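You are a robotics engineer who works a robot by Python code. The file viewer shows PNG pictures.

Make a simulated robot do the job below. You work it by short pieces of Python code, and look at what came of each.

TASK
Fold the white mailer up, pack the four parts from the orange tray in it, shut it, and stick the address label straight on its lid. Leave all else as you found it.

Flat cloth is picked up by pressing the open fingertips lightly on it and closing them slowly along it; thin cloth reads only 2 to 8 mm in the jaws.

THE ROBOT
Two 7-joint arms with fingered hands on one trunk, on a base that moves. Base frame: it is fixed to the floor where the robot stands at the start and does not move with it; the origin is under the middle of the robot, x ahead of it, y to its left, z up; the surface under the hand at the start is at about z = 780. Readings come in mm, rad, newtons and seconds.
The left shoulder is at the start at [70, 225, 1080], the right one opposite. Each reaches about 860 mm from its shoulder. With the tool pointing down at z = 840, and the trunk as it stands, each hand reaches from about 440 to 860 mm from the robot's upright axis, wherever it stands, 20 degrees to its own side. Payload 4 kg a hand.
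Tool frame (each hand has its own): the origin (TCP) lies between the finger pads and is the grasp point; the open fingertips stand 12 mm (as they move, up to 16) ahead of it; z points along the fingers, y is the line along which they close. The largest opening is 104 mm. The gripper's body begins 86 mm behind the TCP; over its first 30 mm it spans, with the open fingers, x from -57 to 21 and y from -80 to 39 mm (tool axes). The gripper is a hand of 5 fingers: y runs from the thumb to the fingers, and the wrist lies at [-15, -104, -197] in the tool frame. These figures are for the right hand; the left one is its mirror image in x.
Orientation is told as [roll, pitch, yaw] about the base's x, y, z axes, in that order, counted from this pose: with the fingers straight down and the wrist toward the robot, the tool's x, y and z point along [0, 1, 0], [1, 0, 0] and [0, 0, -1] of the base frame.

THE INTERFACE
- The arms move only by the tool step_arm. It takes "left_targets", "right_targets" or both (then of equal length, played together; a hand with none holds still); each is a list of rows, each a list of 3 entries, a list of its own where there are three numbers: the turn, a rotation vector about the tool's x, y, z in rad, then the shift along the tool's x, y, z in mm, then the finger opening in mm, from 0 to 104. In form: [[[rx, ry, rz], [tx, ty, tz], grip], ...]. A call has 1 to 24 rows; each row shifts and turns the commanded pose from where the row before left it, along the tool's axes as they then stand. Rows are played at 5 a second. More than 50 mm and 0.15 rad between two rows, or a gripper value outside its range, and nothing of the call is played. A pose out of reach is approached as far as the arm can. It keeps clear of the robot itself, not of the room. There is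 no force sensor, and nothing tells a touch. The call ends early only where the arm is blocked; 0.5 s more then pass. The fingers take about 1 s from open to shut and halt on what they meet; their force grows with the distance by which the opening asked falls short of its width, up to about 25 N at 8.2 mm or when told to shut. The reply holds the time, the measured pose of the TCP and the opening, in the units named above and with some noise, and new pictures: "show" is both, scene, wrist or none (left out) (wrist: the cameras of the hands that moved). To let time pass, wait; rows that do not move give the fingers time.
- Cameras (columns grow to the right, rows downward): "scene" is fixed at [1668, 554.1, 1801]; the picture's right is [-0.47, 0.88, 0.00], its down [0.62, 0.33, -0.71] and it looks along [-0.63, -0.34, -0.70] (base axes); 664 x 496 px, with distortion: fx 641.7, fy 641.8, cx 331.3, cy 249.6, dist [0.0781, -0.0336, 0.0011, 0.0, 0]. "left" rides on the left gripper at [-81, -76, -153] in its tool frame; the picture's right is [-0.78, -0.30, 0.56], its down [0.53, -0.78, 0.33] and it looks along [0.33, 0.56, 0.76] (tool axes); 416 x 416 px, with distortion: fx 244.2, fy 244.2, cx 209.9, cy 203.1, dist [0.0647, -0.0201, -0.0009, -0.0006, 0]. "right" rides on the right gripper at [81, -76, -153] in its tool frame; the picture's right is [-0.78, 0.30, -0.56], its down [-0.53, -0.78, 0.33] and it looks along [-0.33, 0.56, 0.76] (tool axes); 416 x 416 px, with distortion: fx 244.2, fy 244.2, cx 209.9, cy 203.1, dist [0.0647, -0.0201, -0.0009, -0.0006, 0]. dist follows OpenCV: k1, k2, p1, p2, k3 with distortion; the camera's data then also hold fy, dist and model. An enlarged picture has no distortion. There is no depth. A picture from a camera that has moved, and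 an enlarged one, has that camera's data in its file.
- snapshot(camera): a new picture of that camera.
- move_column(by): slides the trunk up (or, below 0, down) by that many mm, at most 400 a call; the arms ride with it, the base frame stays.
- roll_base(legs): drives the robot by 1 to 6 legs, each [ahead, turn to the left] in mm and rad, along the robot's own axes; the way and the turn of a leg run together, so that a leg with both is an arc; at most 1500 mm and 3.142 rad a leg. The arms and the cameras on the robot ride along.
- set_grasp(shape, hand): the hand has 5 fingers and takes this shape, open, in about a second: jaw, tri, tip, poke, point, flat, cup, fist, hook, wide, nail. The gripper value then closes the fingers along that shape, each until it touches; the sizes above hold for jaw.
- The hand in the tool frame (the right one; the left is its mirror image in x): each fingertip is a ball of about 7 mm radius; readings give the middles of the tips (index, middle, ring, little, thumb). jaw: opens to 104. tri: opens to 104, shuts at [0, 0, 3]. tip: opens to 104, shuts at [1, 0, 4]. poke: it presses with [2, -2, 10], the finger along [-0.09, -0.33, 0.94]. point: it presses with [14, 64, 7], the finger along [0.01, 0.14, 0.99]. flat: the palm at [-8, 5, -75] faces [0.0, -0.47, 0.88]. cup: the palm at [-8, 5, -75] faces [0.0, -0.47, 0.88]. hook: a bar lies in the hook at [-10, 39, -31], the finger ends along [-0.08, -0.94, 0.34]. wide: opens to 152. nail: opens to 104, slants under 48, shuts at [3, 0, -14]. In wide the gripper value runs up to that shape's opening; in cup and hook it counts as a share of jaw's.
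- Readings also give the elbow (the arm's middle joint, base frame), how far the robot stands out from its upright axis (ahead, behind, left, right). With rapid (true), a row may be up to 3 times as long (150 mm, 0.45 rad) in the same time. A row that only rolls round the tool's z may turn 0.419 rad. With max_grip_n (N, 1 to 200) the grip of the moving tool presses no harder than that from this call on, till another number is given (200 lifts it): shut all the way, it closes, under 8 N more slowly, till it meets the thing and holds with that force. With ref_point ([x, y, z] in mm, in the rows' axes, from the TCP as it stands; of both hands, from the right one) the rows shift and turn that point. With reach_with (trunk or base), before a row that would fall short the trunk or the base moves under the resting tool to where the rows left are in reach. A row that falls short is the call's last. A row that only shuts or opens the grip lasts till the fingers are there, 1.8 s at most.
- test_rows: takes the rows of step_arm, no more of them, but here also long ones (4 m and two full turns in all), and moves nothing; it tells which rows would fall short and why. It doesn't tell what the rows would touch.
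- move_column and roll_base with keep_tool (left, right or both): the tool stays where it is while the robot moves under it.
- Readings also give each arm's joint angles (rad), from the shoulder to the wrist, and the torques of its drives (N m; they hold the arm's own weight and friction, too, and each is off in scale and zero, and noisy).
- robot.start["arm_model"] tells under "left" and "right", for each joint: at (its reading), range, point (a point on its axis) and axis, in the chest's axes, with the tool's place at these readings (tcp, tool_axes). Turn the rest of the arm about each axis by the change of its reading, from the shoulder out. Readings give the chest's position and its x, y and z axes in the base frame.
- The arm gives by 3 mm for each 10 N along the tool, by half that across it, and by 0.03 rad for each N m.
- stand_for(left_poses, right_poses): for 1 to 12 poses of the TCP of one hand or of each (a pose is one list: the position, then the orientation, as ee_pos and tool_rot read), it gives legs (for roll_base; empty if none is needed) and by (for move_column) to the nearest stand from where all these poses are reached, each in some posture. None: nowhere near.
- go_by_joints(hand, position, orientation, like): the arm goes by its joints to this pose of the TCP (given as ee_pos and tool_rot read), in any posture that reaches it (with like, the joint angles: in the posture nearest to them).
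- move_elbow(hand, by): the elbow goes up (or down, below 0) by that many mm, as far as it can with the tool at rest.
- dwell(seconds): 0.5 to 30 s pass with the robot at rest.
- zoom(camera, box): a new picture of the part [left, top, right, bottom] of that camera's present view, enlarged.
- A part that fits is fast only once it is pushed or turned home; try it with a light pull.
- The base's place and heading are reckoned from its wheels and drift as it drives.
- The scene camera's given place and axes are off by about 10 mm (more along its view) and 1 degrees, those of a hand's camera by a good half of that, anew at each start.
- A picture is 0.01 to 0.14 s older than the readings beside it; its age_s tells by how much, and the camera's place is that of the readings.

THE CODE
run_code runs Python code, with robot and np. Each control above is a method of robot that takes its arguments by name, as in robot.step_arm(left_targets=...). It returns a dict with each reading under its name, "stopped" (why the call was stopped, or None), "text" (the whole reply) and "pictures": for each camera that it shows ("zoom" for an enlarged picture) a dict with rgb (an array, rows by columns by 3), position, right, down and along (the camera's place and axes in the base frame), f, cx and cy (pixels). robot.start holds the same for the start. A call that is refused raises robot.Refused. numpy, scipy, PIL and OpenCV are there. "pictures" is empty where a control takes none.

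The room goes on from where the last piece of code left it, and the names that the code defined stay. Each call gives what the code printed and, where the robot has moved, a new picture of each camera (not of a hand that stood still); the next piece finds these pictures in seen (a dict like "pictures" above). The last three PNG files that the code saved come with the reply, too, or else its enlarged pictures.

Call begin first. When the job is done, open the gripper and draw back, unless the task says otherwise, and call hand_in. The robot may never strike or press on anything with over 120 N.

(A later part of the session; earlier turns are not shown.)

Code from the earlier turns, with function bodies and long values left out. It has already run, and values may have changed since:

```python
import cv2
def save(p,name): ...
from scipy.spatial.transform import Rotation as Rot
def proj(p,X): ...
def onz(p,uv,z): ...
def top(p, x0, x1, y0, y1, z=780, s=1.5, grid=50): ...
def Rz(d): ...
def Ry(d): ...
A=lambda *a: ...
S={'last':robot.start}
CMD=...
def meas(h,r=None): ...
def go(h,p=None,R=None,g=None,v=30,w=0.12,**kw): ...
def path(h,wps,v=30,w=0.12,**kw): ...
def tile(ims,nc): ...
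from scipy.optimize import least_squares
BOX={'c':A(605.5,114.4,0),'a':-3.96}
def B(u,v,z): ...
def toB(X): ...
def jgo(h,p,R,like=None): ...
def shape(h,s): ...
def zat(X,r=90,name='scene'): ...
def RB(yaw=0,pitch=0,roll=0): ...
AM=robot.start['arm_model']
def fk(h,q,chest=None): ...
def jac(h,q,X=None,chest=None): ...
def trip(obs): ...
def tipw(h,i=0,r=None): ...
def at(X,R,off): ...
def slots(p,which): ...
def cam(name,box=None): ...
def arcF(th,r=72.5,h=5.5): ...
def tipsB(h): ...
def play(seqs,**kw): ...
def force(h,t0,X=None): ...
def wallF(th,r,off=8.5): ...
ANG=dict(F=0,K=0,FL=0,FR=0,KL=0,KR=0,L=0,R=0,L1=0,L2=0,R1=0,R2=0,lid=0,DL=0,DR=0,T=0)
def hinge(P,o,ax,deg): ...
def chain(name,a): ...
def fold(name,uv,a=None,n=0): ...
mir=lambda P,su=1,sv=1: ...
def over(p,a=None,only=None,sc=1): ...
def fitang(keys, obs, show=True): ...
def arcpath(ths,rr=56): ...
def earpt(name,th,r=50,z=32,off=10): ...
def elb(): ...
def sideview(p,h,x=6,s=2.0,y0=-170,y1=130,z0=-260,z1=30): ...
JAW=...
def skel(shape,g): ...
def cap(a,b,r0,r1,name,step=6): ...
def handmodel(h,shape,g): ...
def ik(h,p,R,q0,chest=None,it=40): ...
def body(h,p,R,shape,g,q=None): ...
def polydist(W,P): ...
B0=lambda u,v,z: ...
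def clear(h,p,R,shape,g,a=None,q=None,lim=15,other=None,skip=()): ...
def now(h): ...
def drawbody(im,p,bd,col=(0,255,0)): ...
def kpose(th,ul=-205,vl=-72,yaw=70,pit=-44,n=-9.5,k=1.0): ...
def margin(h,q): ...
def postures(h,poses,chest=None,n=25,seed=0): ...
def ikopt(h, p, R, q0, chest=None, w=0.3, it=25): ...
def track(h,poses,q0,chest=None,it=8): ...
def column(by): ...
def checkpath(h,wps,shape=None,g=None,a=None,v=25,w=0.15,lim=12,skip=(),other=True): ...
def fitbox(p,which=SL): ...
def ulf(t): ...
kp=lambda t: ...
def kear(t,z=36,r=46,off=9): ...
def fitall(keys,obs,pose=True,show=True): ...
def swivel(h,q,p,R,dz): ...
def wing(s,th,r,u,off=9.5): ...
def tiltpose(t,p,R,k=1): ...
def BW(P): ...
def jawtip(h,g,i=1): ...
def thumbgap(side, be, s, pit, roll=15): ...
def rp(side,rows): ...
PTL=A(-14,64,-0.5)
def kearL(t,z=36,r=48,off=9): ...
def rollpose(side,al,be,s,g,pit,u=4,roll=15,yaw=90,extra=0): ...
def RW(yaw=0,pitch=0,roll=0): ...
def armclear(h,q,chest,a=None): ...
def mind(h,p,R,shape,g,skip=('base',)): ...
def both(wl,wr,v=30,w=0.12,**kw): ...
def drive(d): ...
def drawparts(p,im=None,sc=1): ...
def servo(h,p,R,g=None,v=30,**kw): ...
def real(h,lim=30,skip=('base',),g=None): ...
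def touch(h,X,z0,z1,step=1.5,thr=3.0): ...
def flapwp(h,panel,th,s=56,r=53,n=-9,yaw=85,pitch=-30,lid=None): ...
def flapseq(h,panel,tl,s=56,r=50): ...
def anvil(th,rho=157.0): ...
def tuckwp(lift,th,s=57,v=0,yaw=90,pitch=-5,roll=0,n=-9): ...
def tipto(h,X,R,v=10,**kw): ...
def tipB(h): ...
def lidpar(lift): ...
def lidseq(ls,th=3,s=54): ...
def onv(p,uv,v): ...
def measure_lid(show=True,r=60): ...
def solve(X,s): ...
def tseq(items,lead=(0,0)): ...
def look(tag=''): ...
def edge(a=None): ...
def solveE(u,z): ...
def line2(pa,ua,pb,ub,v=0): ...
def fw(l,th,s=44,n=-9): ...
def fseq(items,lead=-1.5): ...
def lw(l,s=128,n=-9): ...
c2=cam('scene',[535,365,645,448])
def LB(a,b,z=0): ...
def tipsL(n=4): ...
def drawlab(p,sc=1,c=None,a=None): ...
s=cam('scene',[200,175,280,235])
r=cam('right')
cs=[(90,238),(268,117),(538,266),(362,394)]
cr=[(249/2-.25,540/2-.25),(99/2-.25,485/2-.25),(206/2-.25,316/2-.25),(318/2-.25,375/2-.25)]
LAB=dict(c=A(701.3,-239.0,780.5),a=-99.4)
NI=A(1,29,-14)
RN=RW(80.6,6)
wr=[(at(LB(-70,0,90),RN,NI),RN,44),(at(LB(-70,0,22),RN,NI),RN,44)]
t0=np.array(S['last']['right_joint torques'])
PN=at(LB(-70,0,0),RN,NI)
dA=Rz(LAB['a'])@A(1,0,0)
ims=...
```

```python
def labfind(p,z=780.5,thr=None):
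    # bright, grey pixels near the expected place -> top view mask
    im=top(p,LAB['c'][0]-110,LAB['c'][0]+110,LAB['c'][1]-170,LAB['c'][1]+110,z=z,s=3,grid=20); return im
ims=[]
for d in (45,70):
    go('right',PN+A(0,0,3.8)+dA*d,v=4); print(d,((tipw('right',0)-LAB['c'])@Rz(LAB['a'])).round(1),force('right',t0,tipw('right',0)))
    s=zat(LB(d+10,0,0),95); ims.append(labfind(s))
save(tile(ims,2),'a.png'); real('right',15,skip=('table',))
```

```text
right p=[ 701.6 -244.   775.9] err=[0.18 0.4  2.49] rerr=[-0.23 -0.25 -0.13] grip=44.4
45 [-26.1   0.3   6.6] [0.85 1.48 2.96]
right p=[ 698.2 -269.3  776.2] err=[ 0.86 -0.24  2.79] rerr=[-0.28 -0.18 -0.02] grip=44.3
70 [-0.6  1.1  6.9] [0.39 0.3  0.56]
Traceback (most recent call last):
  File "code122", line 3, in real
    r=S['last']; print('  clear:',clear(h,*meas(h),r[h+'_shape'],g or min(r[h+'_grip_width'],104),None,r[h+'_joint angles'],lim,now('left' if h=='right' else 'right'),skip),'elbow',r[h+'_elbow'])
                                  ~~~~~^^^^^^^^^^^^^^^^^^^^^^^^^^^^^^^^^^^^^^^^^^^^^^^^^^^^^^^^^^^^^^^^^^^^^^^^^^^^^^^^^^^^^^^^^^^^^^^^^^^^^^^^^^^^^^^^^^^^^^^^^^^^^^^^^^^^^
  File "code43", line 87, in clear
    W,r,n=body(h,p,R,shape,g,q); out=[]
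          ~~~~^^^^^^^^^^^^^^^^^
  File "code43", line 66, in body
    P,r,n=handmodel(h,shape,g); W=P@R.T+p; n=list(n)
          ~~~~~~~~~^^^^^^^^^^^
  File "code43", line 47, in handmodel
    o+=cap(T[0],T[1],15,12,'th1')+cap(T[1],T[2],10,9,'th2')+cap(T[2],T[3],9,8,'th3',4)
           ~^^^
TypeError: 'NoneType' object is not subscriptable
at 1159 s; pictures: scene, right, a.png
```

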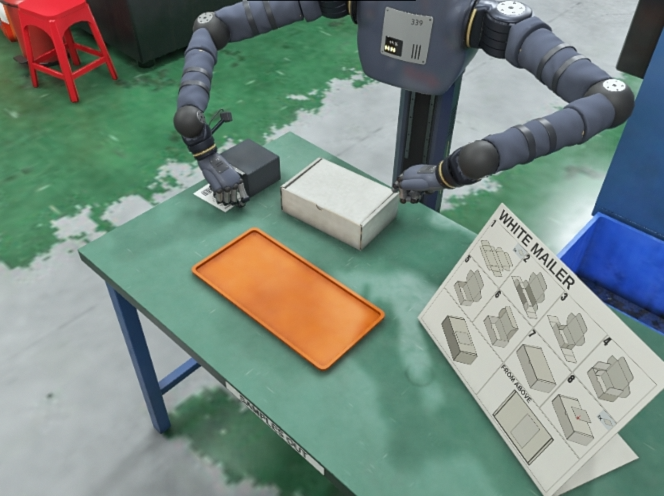

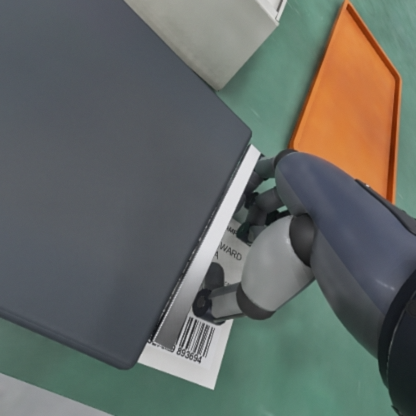

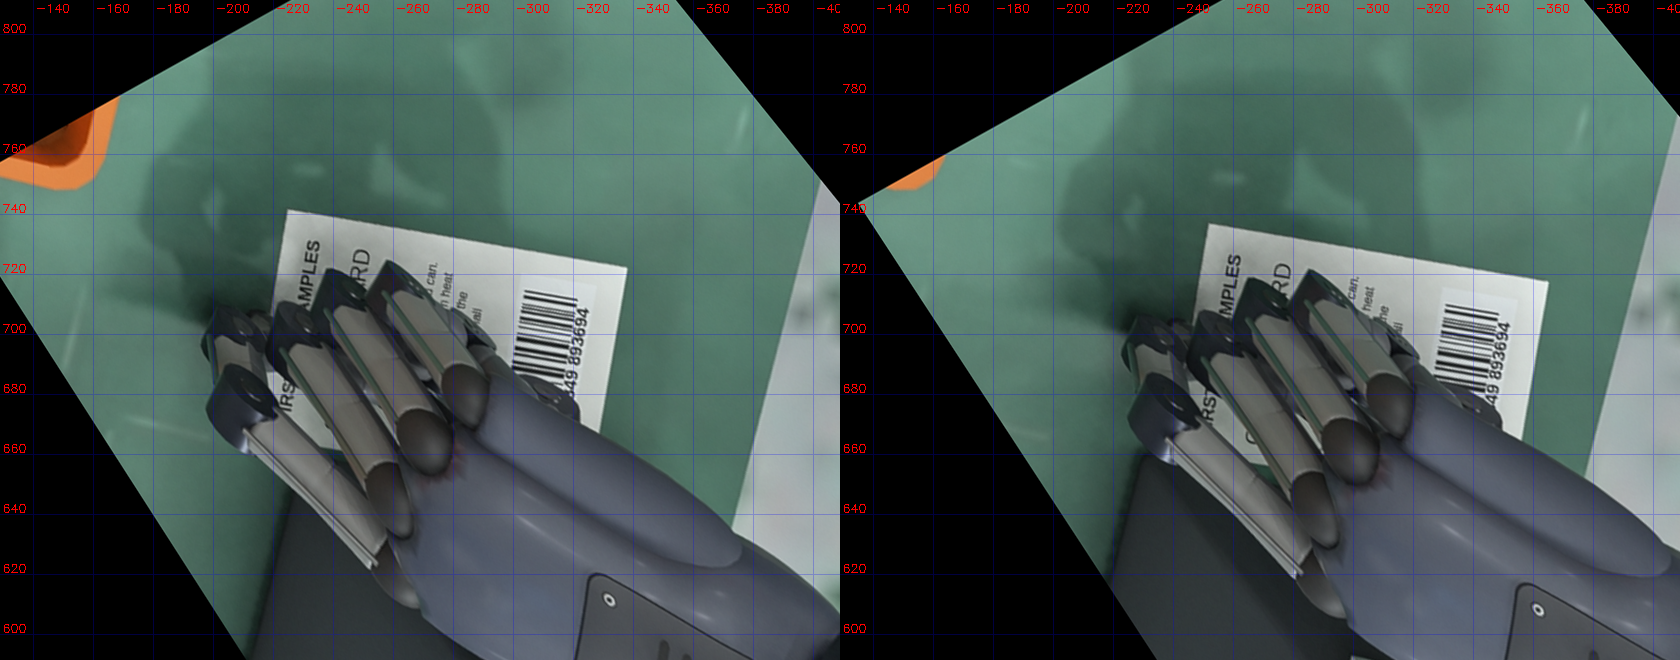

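```python
_skel=skel
def skel(shape,g): return _skel('tip' if shape=='nail' else shape,g)
for d in (100,124):
    go('right',PN+A(0,0,3.3)+dA*d,v=3); print(d,((tipw('right',0)-LAB['c'])@Rz(LAB['a'])).round(1),force('right',t0,tipw('right',0)))
go('right',PN+A(0,0,4)+dA*115,v=3); go('right',PN+A(0,0,20)+dA*113,v=5)
go('right',PN+A(0,0,120)+dA*110+A(50,0,0),v=20)
s=zat(LB(115,0,0),85); r=zat(LB(115,0,0),85,'right')
save(tile([s,r],2),'a.png')
save(tile([top(p_,620,750,-440,-280,z=780.5,s=4,grid=20) for p_ in (s,r)],2),'b.png')
```

```text
right p=[ 691.7 -297.3  776.7] err=[-0.74  1.36  3.79] rerr=[-0.01 -0.34  0.11] grip=44.7
100 [28.4 -1.7  7.6] [0.9  2.27 3.73]
right p=[ 688.7 -321.8  776.4] err=[0.18 0.54 3.49] rerr=[-0.11 -0.21 -0.02] grip=44.7
124 [53.1 -0.5  7.2] [1.07 1.88 2.81]
right p=[ 689.1 -312.4  775.6] err=[-0.89  1.06  1.99] rerr=[-0.29 -0.24 -0.01] grip=44.2
right p=[ 690.  -312.   792.6] err=[-0.31 -0.52  2.99] rerr=[-0.31 -0.35  0.  ] grip=43.7
right p=[ 740.1 -308.2  893.1] err=[-0.7   0.32  3.49] rerr=[-0.29 -0.24 -0.01] grip=43.7
at 1168 s; pictures: scene, right, a.png, b.png
```

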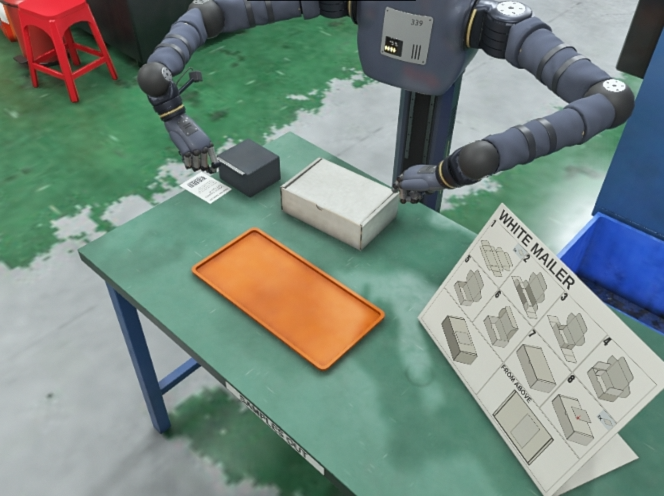

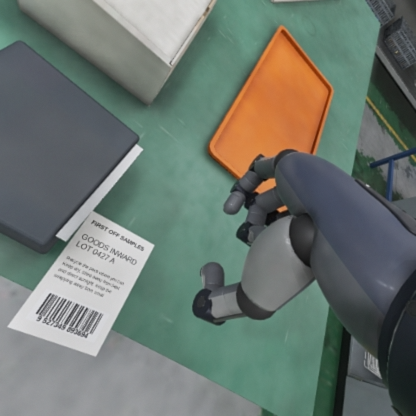

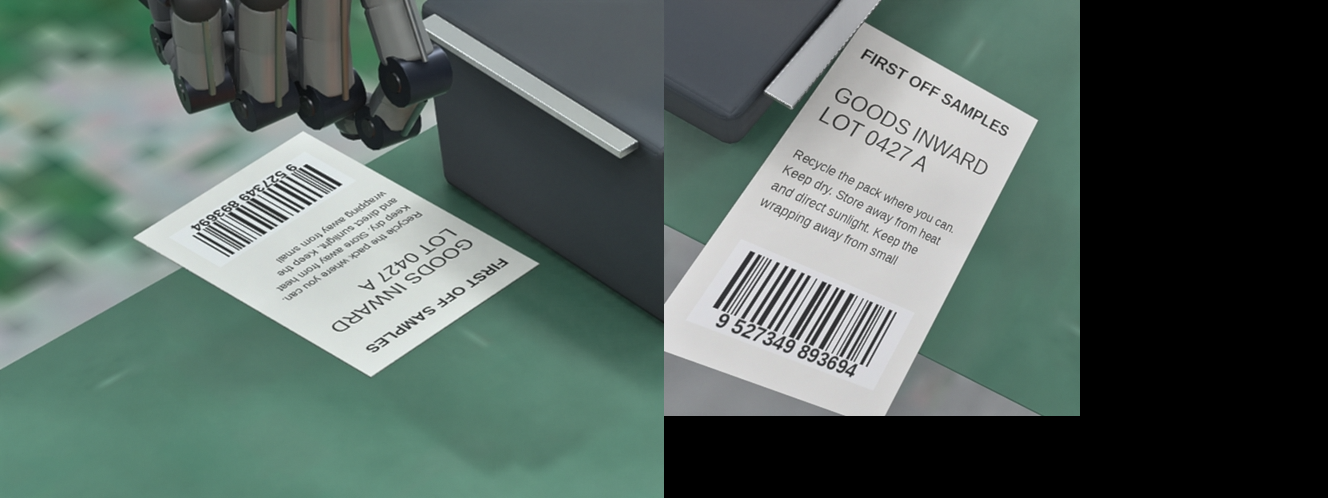

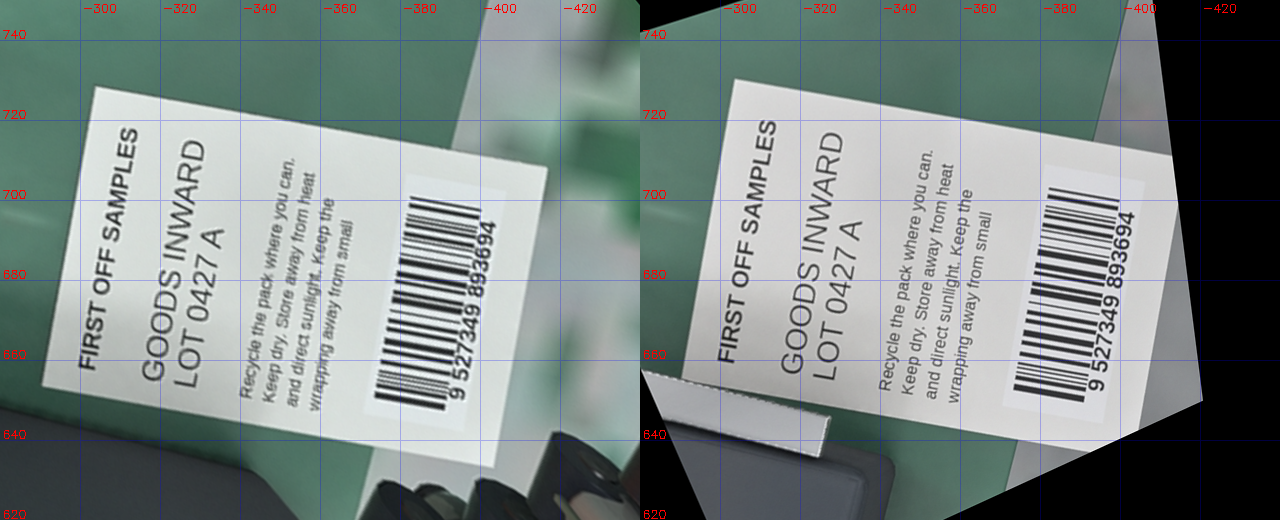

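```python
LAB=dict(c=A(681.6,-353.6,780.3),a=-100.2); LL,LW=57.3,38
print({k:JAW[k] for k in (0,25)})
def pickR(delta,up): 
    R=RW(LAB['a']+180-delta,-90)
    return R if up=='fingers' else R@Rz(180)
def labT(): return LAB['c'].copy(),Rz(LAB['a'])
def placeT(g,u=0.5,v=20,zl=76.0):
    # label frame when its free (-a) edge is on the lid and it is tilted by g
    R=Rz(BOX['a'])@Ry(-g); E=B(u-LL,v,zl); return E+R@A(LL,0,0),R
GA=44.0
for up in ('fingers','thumb'):
  for delta in (25,40,55):
    R=pickR(delta,up); p=at(LB(GA,0,0),R,(0,0,3.5)); c,RL_=labT(); Rrel=RL_.T@R; prel=RL_.T@(p-c)
    best=None
    for k in range(12):
        q0=np.array(S['last']['right_joint angles'])+(np.random.rand(7)-.5)*A(.6,.6,1,.5,3,2,5)*(k>0); q,e=ikopt('right',p,R,q0)
        if e<2e-3:
            q2=q.copy(); c2,R2=placeT(25)
            for t in np.linspace(0,1,9)[1:]:
                Rt=Rot.from_rotvec(Rot.from_matrix(R2@RL_.T).as_rotvec()*t).as_matrix()@RL_; ct=c+(c2-c)*t+A(0,0,100*np.sin(np.pi*t)); q2,e2=ikopt('right',ct+Rt@prel,Rt@Rrel,q2,it=3)
            rg=np.array(AM['right']['range']); m=min((np.minimum(x-rg[:,0],rg[:,1]-x)).min() for x in (q,q2))-10*e2
            if best is None or m>best[0]: best=(m,q,q2,e2)
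    if best is None: print(up,delta,'no ik'); continue
    m,q,q2,e2=best
    print(up,delta,'margin %.2f'%m,q.round(1),q2.round(1),'\n    pick:',clear('right',p,R,'tri',20,None,q,8),fk('right',q)[2][3].round(0),'\n    place:',clear('right',c2+R2@prel,R2@Rrel,'tri',0,None,q2,15),fk('right',q2)[2][3].round(0))
```

```text
{0: {'pip': [(20, -36), (33, -31), (24, -35), (14, -50)], 'dip': [(12, -11), (18, -8), (13, -13), (10, -29)], 'th': [(-26, -50), (-13, -19), (-7, 3)], 'tip': [(6, 4), (6, 4), (6, 0), (8, -12)]}, 25: {'pip': [(34, -35), (46, -34), (36, -36), (24, -50)], 'dip': [(27, -11), (34, -9), (28, -13), (24, -29)], 'th': [(-37, -51), (-31, -17), (-20, 3)], 'tip': [(19, 3), (20, 4), (21, 0), (23, -12)]}}
fingers 25 no ik
fingers 40 margin -0.87 [ 0.5  0.5  0.6  0.2  2.3 -1.9 -2.2] [ 1.   0.1 -1.   0.6  2.6 -2.  -2. ] 
    pick:  [ 378. -380.  897.] 
    place:  [ 512. -244.  973.]
fingers 55 margin 0.13 [ 0.4  0.8 -1.3  0.8  1.1  1.7  0.3] [ 1.1  0.2 -1.5  0.6 -0.   1.9  0.8] 
    pick:  [ 333. -456.  936.] 
    place: block:forearm=25 [ 519. -274.  993.]
thumb 25 margin 0.69 [ 1.1  1.3 -1.8  1.3 -0.1  0.7 -2. ] [ 1.5  0.4 -1.7  1.3 -1.1  1.3 -1.8] 
    pick:  [ 321. -540. 1098.] 
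    place:  [ 544. -336. 1122.]
thumb 40 margin 0.87 [ 0.9  1.4 -1.7  1.6  0.   0.4 -2.1] [ 1.4  0.6 -1.6  1.5 -1.1  1.1 -1.6] 
    pick:  [ 291. -547. 1103.] 
    place: F:mid1=14 [ 520. -383. 1103.]
thumb 55 margin 0.75 [ 0.1  1.4 -0.8  1.8 -0.5  0.  -1.5] [ 1.1  0.7 -1.3  1.7 -1.4  1.  -1.4] 
    pick: table:lit2=7 [ 254. -547. 1077.] 
    place: F:mid1=14 lid:mid1=13 [ 480. -416. 1041.]
at 1168 s; pictures: none, as the robot has not moved
```

```python
path('right',[(A(740,-470,1010),None,None)],v=30)
shape('right','tri'); go('right',g=50,max_grip_n=200)
RP=pickR(35,'thumb'); PG=at(LB(GA,0,0),RP,(0,0,3.5))
pre=PG-RP@A(0,0,70)+A(40,-40,170)
q,e=ikopt('right',pre,RP,[1.0,1.35,-1.7,1.5,0,0.5,-2.1]); print(pre,q,e,fk('right',q)[2][3])
jgo('right',pre,RP,q)
```

```text
right p=[ 739.  -471.5 1013.5] err=[-1.  -1.5  3.5] rerr=[-0.07 -0.33 -0.01] grip=43.7
tri 95.0 [[7.4, 56.8, 3.3], [-8.0, 52.8, 5.1], [-26.0, -5.9, -55.8], [-37.5, -8.0, -60.4], [0.1, -57.5, 2.1]]
right p=[ 739.2 -471.2 1013. ] err=[-0.8 -1.2  3. ] rerr=[-0.28 -0.18 -0.07] grip=49.0
[ 661.65 -488.7   950.3 ] [ 1.22  1.66 -1.55  1.53 -0.53  0.86 -1.46] 0.000128167533339733 [ 223.18 -555.95 1154.08]
code200:6: UserWarning: Gimbal lock detected. Setting third angle to zero since it is not possible to uniquely determine all angles.
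  jgo('right',pre,RP,q)
right p=[ 661.9 -489.5  949.8] err=[ 0.25 -0.8  -0.5 ] rerr=[-0.08  0.14 -0.19] grip=49.4 [222.6, -555.9, 1150.1] [1.374, 1.663, -1.7, 1.527, -0.552, 0.864, -1.447]
at 1178 s; pictures: scene, right
```

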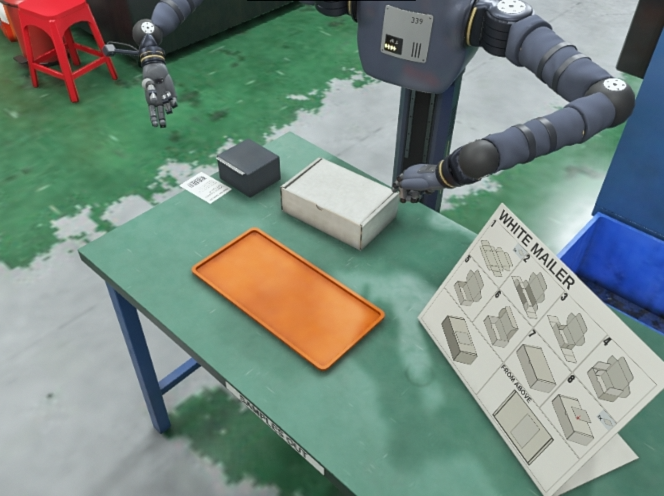

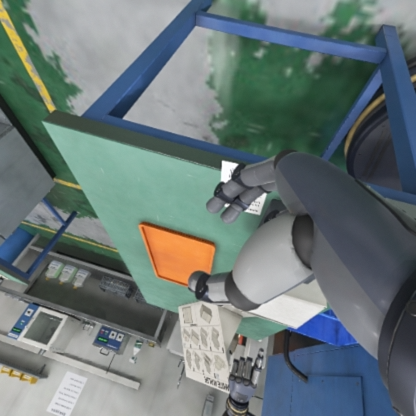

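```python
out=Rz(LAB['a'])@A(1,0,0)
wr=[(PG+out*70+A(0,0,60),RP,36),(PG+out*50,RP,36)]
checkpath('right',wr,lim=15); path('right',wr,v=20)
def tipsL(n=3,idx=(0,1,4)):
    o=[]
    for _ in range(n):
        S['last']=robot.dwell(seconds=0.5); o.append([(tipw('right',i)-LAB['c'])@Rz(LAB['a']) for i in idx])
    return np.mean(o,0).round(1)
def drawlab(p,sc=1,T=None):
    im=cv2.resize(p['rgb'],None,fx=sc,fy=sc,interpolation=cv2.INTER_CUBIC) if sc!=1 else p['rgb'].copy()
    c,R=T or labT(); P=np.array([c+R@A(x*LL,y*LW,0) for x,y in((1,1),(1,-1),(-1,-1),(-1,1))])
    cv2.polylines(im,[((proj(p,P)*sc+(sc-1)/2)*16).round().astype(np.int32)],True,(255,0,0),1,cv2.LINE_AA,4); return im
print(tipsL().tolist(),S['last']['right_fingertips'])
save(tile([drawlab(zat(LB(50,0,0),80)),drawlab(zat(LB(30,0,0),75,'right'))],2),'a.png')
```

```text
end q [ 0.96  1.39 -1.75  1.36  0.    0.63 -2.07] elbow [ 294.77 -546.06 1104.72]
   every row is in reach
right p=[ 663.  -447.7  780.8] err=[0.53 0.88 0.5 ] rerr=[-0.01 -0.13 -0.03] grip=33.6
[[98.0, 8.8, -25.4], [87.5, -6.6, -24.8], [93.1, -0.3, 27.1]] [[9.7, 26.1, 4.4], [-8.9, 25.5, 4.1], [-25.9, -6.4, -55.6], [-35.6, -8.1, -61.6], [-0.5, -26.4, 3.1]]
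at 1182 s; pictures: scene, right, a.png
```

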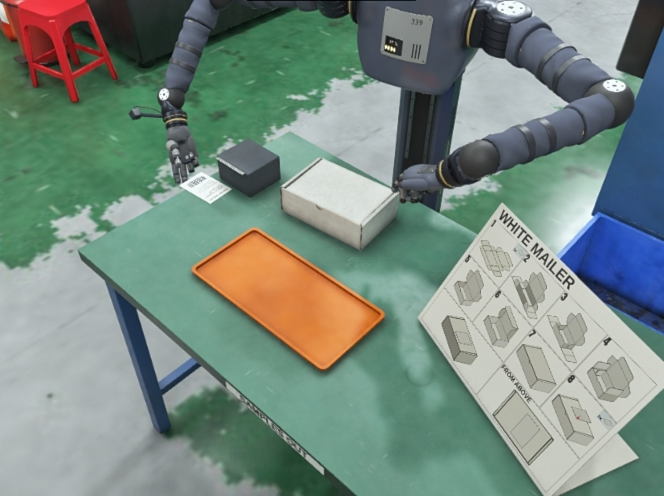

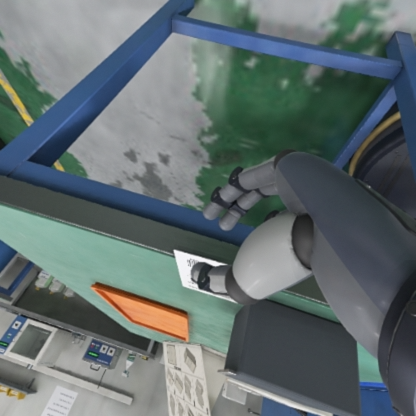

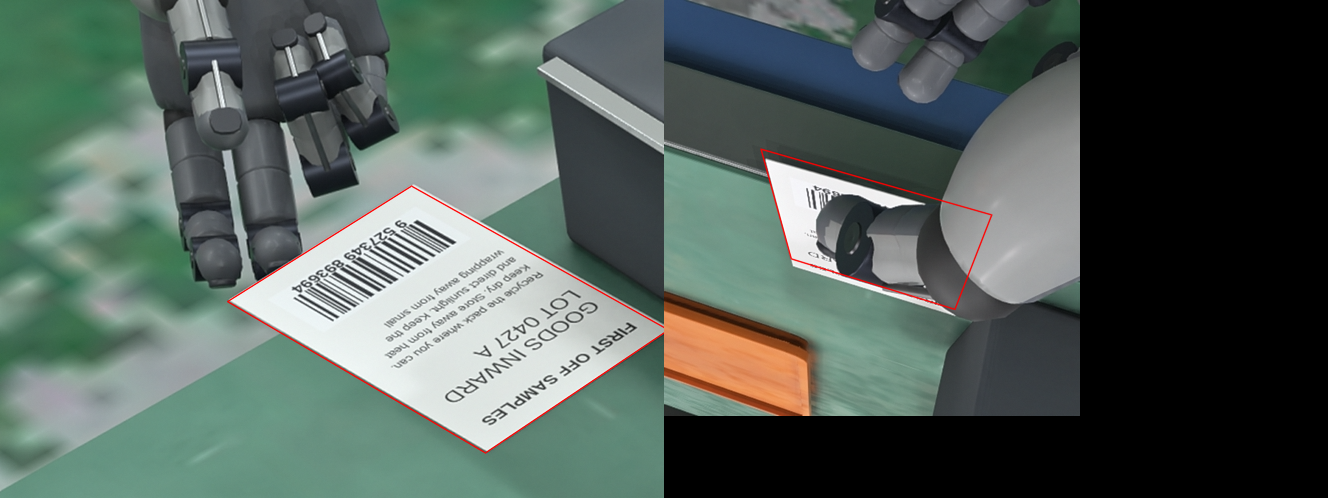

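```python
Lp=np.array([LB(x*LL,y*LW,0) for x,y in((1,1),(1,-1),(-1,-1),(-1,1))])
for delta,b in ((35,0),(25,0),(25,-12),(20,-10),(15,-8)):
    R=pickR(delta,'thumb'); p=at(LB(GA,b,0),R,(0,0,3.5)); W,r,n=body('right',p,R,'tri',0); d=polydist(W,Lp)-r
    sel=[i for i in range(len(n)) if not n[i].startswith(('idx','mid','th'))]; i=sel[np.argmin(d[sel])]
    print(delta,b,n[i],round(d[i],1),clear('right',p,R,'tri',24,None,None,12))
s=zat(meas('right')[0],45); r=cam('right',[170,170,290,310]); ims=[]
for p_ in (s,r):
    im=p_['rgb'].copy()
    for i in (0,1,4):
        X=np.mean([tipw('right',i)],0); uv=proj(p_,X)[0]; rad=7.3*p_['f']/np.linalg.norm(X-p_['position']); cv2.circle(im,tuple(uv.round().astype(int).tolist()),int(rad),(255,0,0),1)
    ims.append(im)
save(tile(ims,2),'a.png')
```

```text
35 0 ring2 3.0 
25 0 ring2 7.9 
25 -12 ring2 13.7 
20 -10 ring2 13.7 
15 -8 ring2 14.9
at 1182 s; pictures: a.png
```

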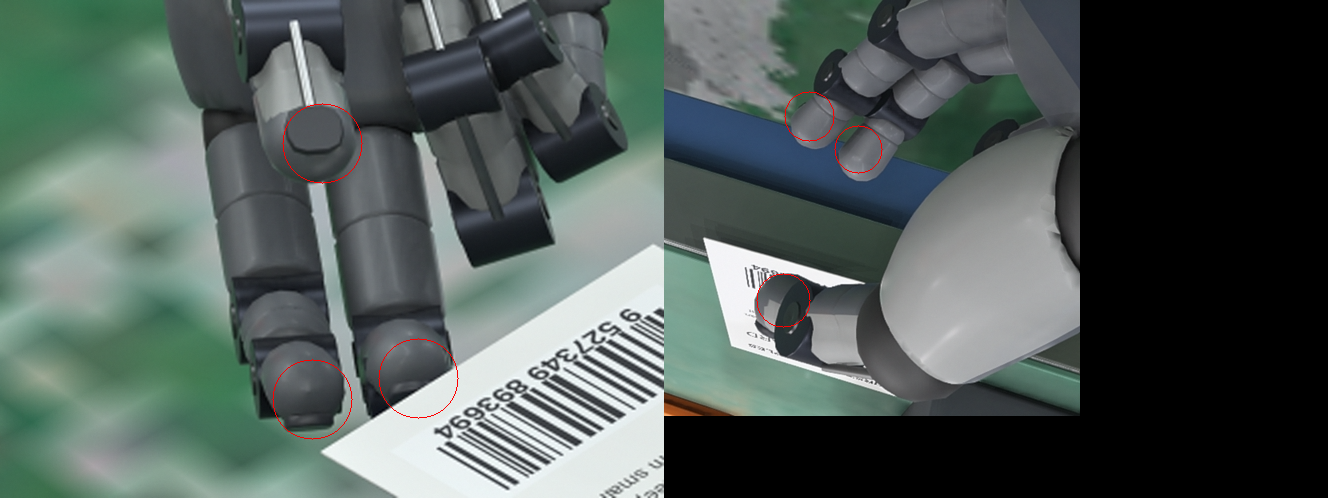

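```python
RP=pickR(25,'thumb'); GB=-10; PG=at(LB(GA,GB,0.5),RP,(0,0,3.5))
go('right',PG+out*45,RP,30,v=10)
go('right',PG+out*20,v=6); T=tipsL(2); print(T.tolist())
mid=(T[0]+T[1])/4+T[2]/2; d=A(GA+20,GB,0.6)-mid; print(d)
PG=PG+Rz(LAB['a'])@d
go('right',PG,v=4); T=tipsL(2); print(T.tolist())
save(tile([zat(LB(40,0,0),60),zat(LB(40,-5,0),55,'right')],2),'a.png')
```

```text
right p=[ 653.8 -442.4  780.6] err=[-0.18 -0.12 -0.2 ] rerr=[0.03 0.04 0.17] grip=30.9
right p=[ 659.9 -417.5  780.3] err=[ 1.49  0.18 -0.5 ] rerr=[-0.02  0.1  -0.16] grip=31.6
[[66.3, 0.4, -21.1], [60.0, -17.5, -22.9], [64.0, -9.3, 23.8]]
[ 0.42 -1.07 -0.3 ]
right p=[ 662.3 -397.3  781. ] err=[1.48 0.92 0.5 ] rerr=[0.   0.1  0.06] grip=31.6
[[46.1, -0.7, -20.3], [39.8, -18.6, -22.1], [43.8, -10.4, 24.6]]
at 1187 s; pictures: scene, right, a.png
```

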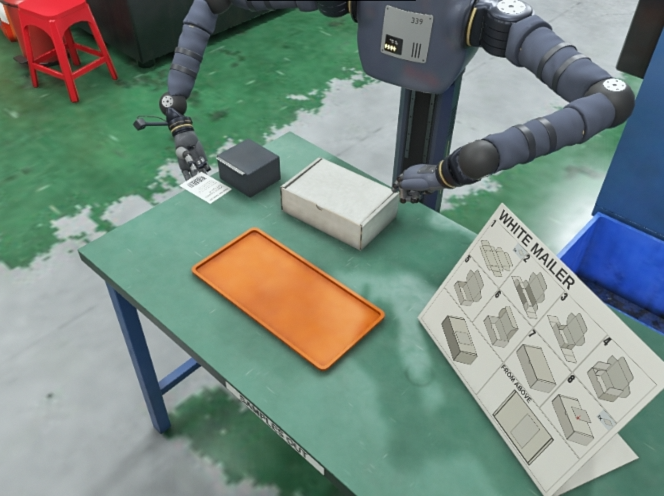

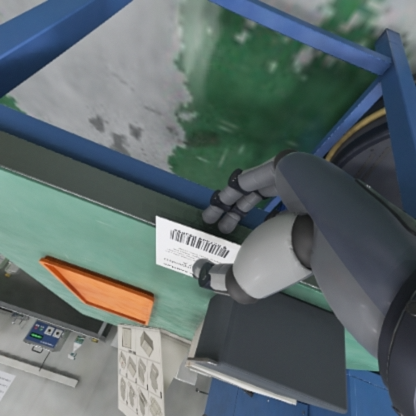

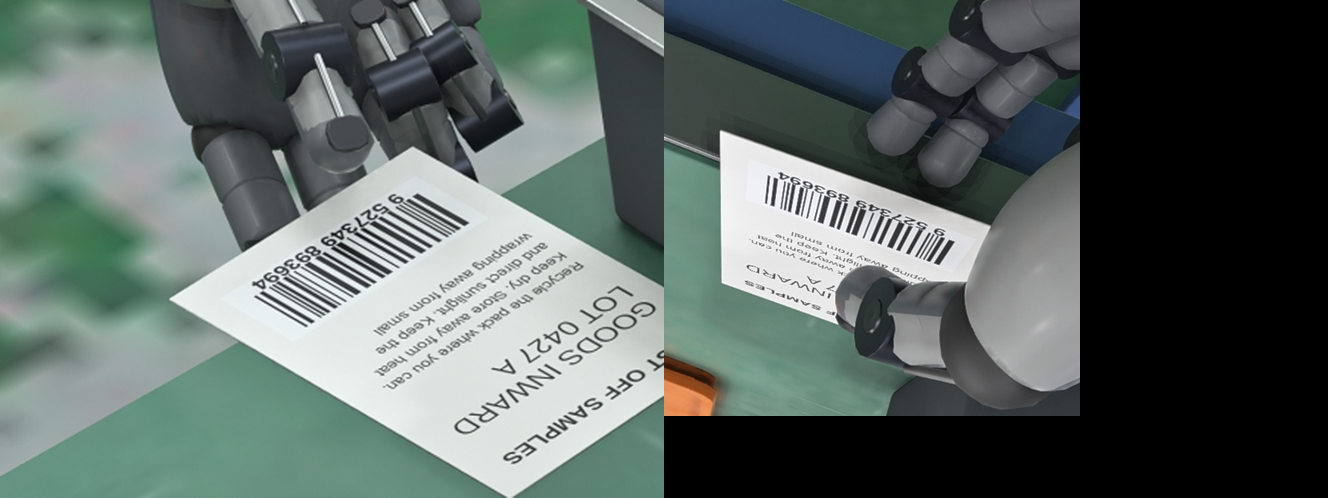

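```python
ims=[]
for g in (18,10,4):
    go('right',g=g,max_grip_n=7); print(g,tipsL(1).tolist())
ims+=[drawlab(zat(LB(10,0,0),75)),zat(LB(40,-5,0),55,'right')]
go('right',g=0,max_grip_n=7); robot.dwell(seconds=1.0); print(tipsL(2).tolist(),S['last']['right_grip_width'])
ims+=[drawlab(zat(LB(10,0,0),75)),zat(LB(40,-5,0),55,'right')]
save(tile(ims,2),'a.png')
```

```text
right p=[ 662.3 -397.5  781.1] err=[1.48 0.72 0.6 ] rerr=[ 0.02  0.16 -0.12] grip=21.1
18 [[46.1, -2.2, -14.9], [39.5, -18.4, -14.3], [44.0, -9.9, 15.7]]
right p=[ 662.3 -397.5  781.1] err=[1.48 0.72 0.6 ] rerr=[ 0.02  0.16 -0.06] grip=12.0
10 [[46.5, -2.2, -11.2], [39.8, -18.0, -10.1], [44.0, -9.7, 12.5]]
right p=[ 662.3 -397.5  781.1] err=[1.48 0.72 0.6 ] rerr=[0.01 0.1  0.11] grip=6.0
4 [[47.4, -2.6, -7.1], [40.7, -16.7, -5.6], [45.4, -9.5, 7.4]]
right p=[ 662.3 -397.5  781.1] err=[1.48 0.72 0.6 ] rerr=[ 0.    0.05 -0.  ] grip=2.7
[[47.9, -2.6, -6.3], [40.3, -17.6, -6.4], [45.1, -10.9, 6.3]] 2.1
at 1195 s; pictures: scene, right, a.png
```

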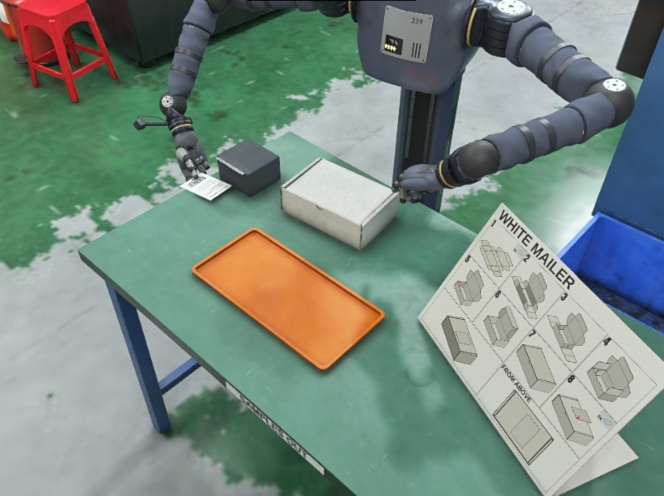

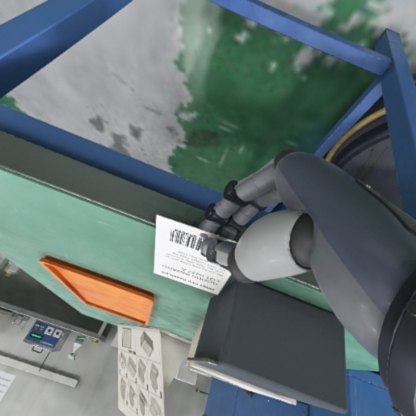

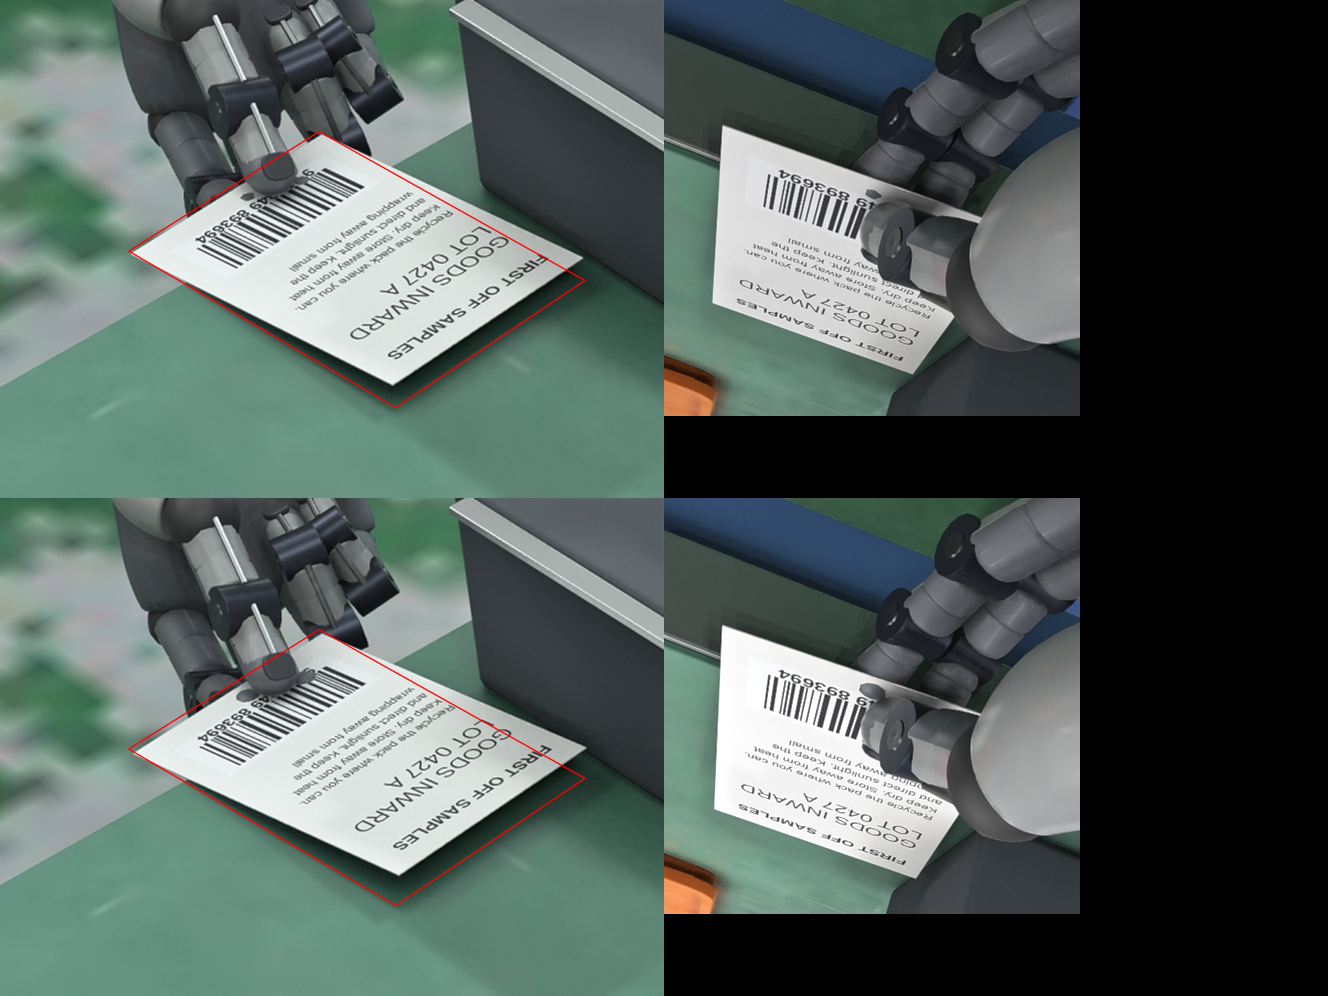

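```python
p0=CMD['right']['p'].copy()
path('right',[(p0+A(2,-3,10),None,None),(p0+A(30,-10,35),None,None),(p0+A(45,-5,120),None,None)],v=8)
print(S['last']['right_grip_width'])
c=LAB['c']+A(45,-5,126)
s=zat(c,80); r=zat(c+Rz(LAB['a'])@A(10,0,0),75,'right'); l=zat(c,85,'left')
save(tile([s,r,l],3),'a.png')
```

```text
right p=[ 707.4 -402.8  899.7] err=[ 1.58  0.42 -0.8 ] rerr=[-0.02  0.1   0.01] grip=2.1
2.1
at 1199 s; pictures: scene, right, a.png
```

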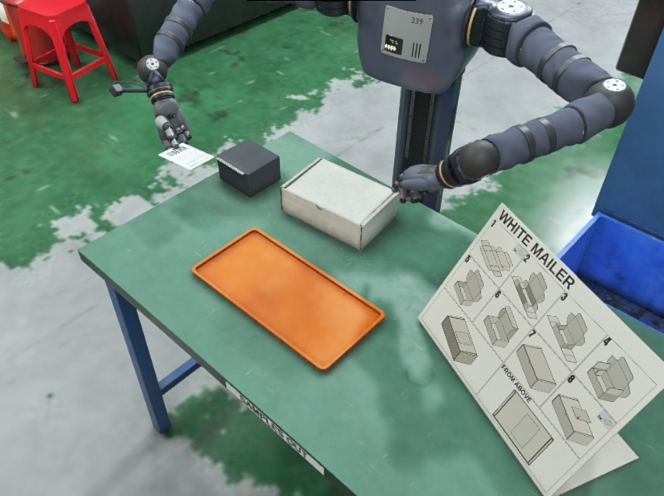

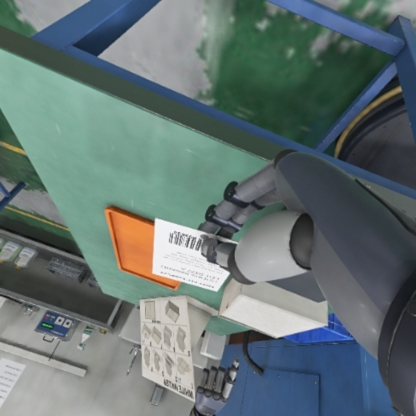

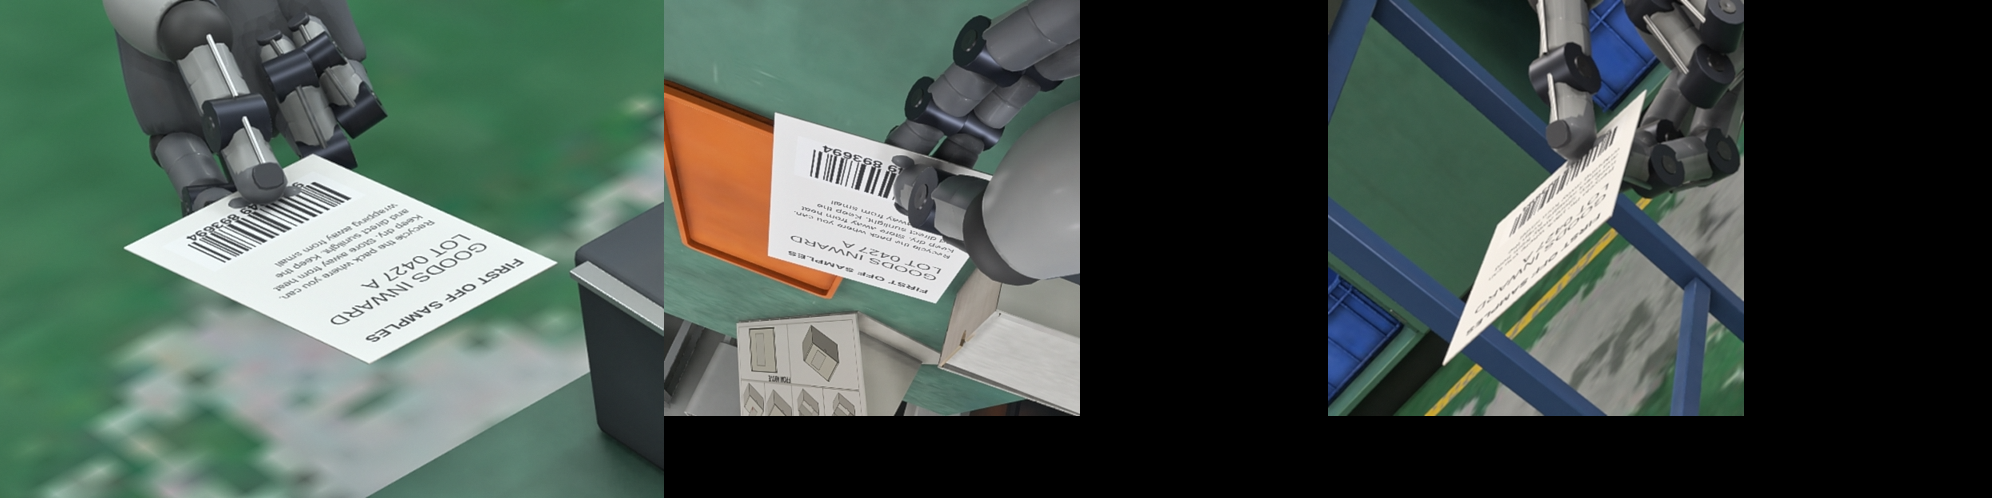

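```python
CN={'++':(1,1),'+-':(1,-1),'--':(-1,-1),'-+':(-1,1)}
def fitlab(obs,T0):
    c0,R0_=T0
    def f(x):
        R=Rot.from_rotvec(x[3:]).as_matrix()@R0_; c=c0+x[:3]; o=[]
        for p,k,uv in obs:
            X=c+R@A(CN[k][0]*LL,CN[k][1]*LW,0); o.append((proj(p,X)[0]-np.array(uv))*np.linalg.norm(X-p['position'])/p['f'])
        return np.concatenate(o)
    s_=least_squares(f,np.zeros(6)); print('res',s_.fun.round(1)); return c0+s_.x[:3],Rot.from_rotvec(s_.x[3:]).as_matrix()@R0_
T=fitlab([(s,'++',(124,248)),(s,'+-',(314,154)),(s,'--',(557,262)),(s,'-+',(370,362)),(r,'++',(111,113)),(r,'-+',(104,256)),(r,'--',(273,303)),(l,'+-',(318,90)),(l,'-+',(116,364))],(c,Rz(LAB['a'])))
print(T[0],Rot.from_matrix(T[1]).as_euler('ZYX',degrees=True))
p_,R_=meas('right'); REL=(T[1].T@(p_-T[0]),T[1].T@R_); print(REL[0])
def handfor(T): return T[0]+T[1]@REL[0],T[1]@REL[1]
sb=zat(B(0,0,60),135); save(sb,'a.png')
q=np.array(S['last']['right_joint angles'])
for t in np.linspace(0,1,7)[1:]:
    c2,R2=placeT(20); Rt=Rot.from_rotvec(Rot.from_matrix(R2@T[1].T).as_rotvec()*t).as_matrix()@T[1]; q,e=ikopt('right',*handfor((T[0]+(c2-T[0])*t+A(0,0,60*np.sin(np.pi*t)),Rt)),q,it=3)
for g in (25,20,16,13,10):
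    p,R=handfor(placeT(g)); q,e=ikopt('right',p,R,q); print(g,round(e,3),q.round(2),toB(p).round(0),clear('right',p,R,'tri',0,None,q,12))
```

```text
res [ 1.2  1.3  0.5  1.7  1.3  0.9  1.1  0.8 -0.  -2.2  1.  -1.9  0.2 -2.  -2.1 -2.6 -3.6 -2.9]
[ 726.04 -355.16  904.7 ] [-99.82   5.07   4.21]
[ 50.37 -10.26   0.21]
25 0.0 [ 1.49  0.44 -1.67  1.42 -1.19  1.31 -1.71] [ 41.  10. 122.] 
20 0.0 [ 1.44  0.4  -1.64  1.31 -1.14  1.38 -1.77] [ 44.  10. 113.] F:mid1=10
16 0.0 [ 1.42  0.37 -1.64  1.22 -1.09  1.43 -1.82] [ 47.  10. 106.] F:mid1=1 lid:mid1=7 T:mid1=7
13 0.0 [ 1.39  0.34 -1.63  1.15 -1.06  1.47 -1.85] [ 48.  10. 100.] F:mid1=-5 lid:mid2=0 T:mid2=0
10 0.0 [ 1.37  0.31 -1.63  1.07 -1.03  1.51 -1.88] [49. 10. 95.] F:mid2=-7 lid:mid2=-7 T:mid2=-7
at 1199 s; pictures: a.png
```

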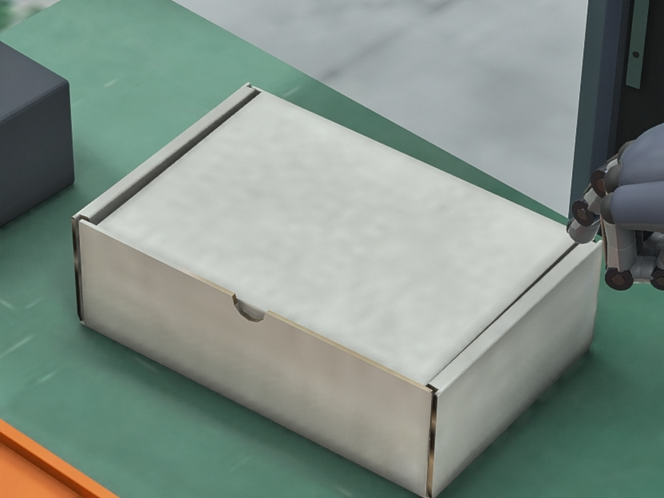

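```python
ANG.update(L=90,R=90)
fitall([],[(sb,'L',(76.5,193),-1.5,(437,395)),(sb,'R',(76.5,-193),-1.5,(73,219)),(sb,'R',(-76.5,-193),-1.5,(246,84)),(sb,'R',(76.5,-119.5),-1.5,(79,320)),(sb,'L',(-76.5,193),-1.5,(602,240))])
RLp=RB(-65,-12)
wl=[(at(B(-62,45,150),RLp,PTL),RLp,None)]
checkpath('left',wl,lim=20); path('left',wl,v=20)
wr=[]
c2,R2=placeT(20); c2=c2+A(0,0,22)
for t in np.linspace(0,1,7)[1:]:
    Rt=Rot.from_rotvec(Rot.from_matrix(R2@T[1].T).as_rotvec()*t).as_matrix()@T[1]; wr.append(handfor((T[0]+(c2-T[0])*t+A(35*np.sin(np.pi*t),0,55*np.sin(np.pi*t)),Rt))+(None,))
checkpath('right',wr,lim=20)
```

```text
box [604.4   -3.12] -7.89 {} res mm [ 1.5  0.1 -0.6 -1.7 -1.  -0.3 -0.2 -0.1  0.3  1.8]
  end q [ 1.41  1.2  -1.65  2.32  1.55 -0.6  -0.23] elbow [ 370.16  525.85 1130.84]
   every row is in reach
left p=[545.7 113.1 914.5] err=[ 1.54 -0.72 -1.7 ] rerr=[ 0.07 -0.15 -0.01] grip=0.1
  end q [ 1.5   0.4  -1.67  1.32 -1.09  1.39 -1.77] elbow [ 543.91 -335.37 1130.95]
   every row is in reach
at 1201 s; pictures: scene, right, left
```

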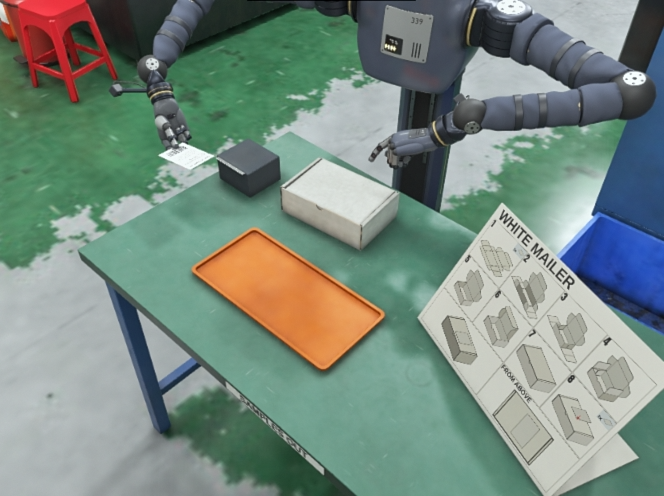

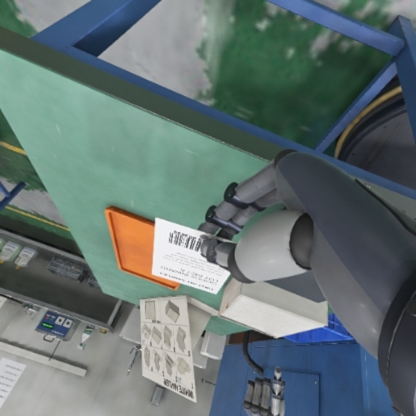

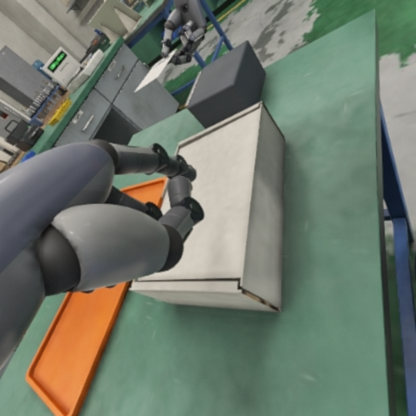

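```python
path('right',wr,v=15,w=0.06); real('right',20); print(S['last']['right_grip_width'])
def labnow():
    p,R=meas('right'); Rl=R@REL[1].T; return p-Rl@REL[0],Rl
def rep(T):
    e=Rot.from_matrix(Rz(BOX['a']).T@T[1]).as_euler('ZYX',degrees=True)
    print('centre',toB(T[0]).round(1),'yaw,pitch,roll',e.round(1),'free corners',[toB(T[0]+T[1]@A(-LL,y*LW,0)).round(1).tolist() for y in(1,-1)])
T=labnow(); rep(T)
s=zat(T[0],80); r=zat(T[0]+T[1]@A(10,0,0),75,'right'); l=zat(T[0],85,'left')
save(tile([drawlab(s,1,T),drawlab(r,1,T),drawlab(l,1,T)],3),'a.png')
```

```text
right p=[649.8   0.  913.8] err=[ 0.17 -0.45 -1.22] rerr=[ 0.02 -0.15 -0.  ] grip=0.2
  clear:  elbow [544.0, -331.7, 1170.0]
0.2
centre [ -2.7  19.6 116.3] yaw,pitch,roll [ -0.  -20.1   0. ] free corners [[-56.5, 57.6, 96.6], [-56.5, -18.4, 96.5]]
at 1208 s; pictures: scene, right, a.png
```

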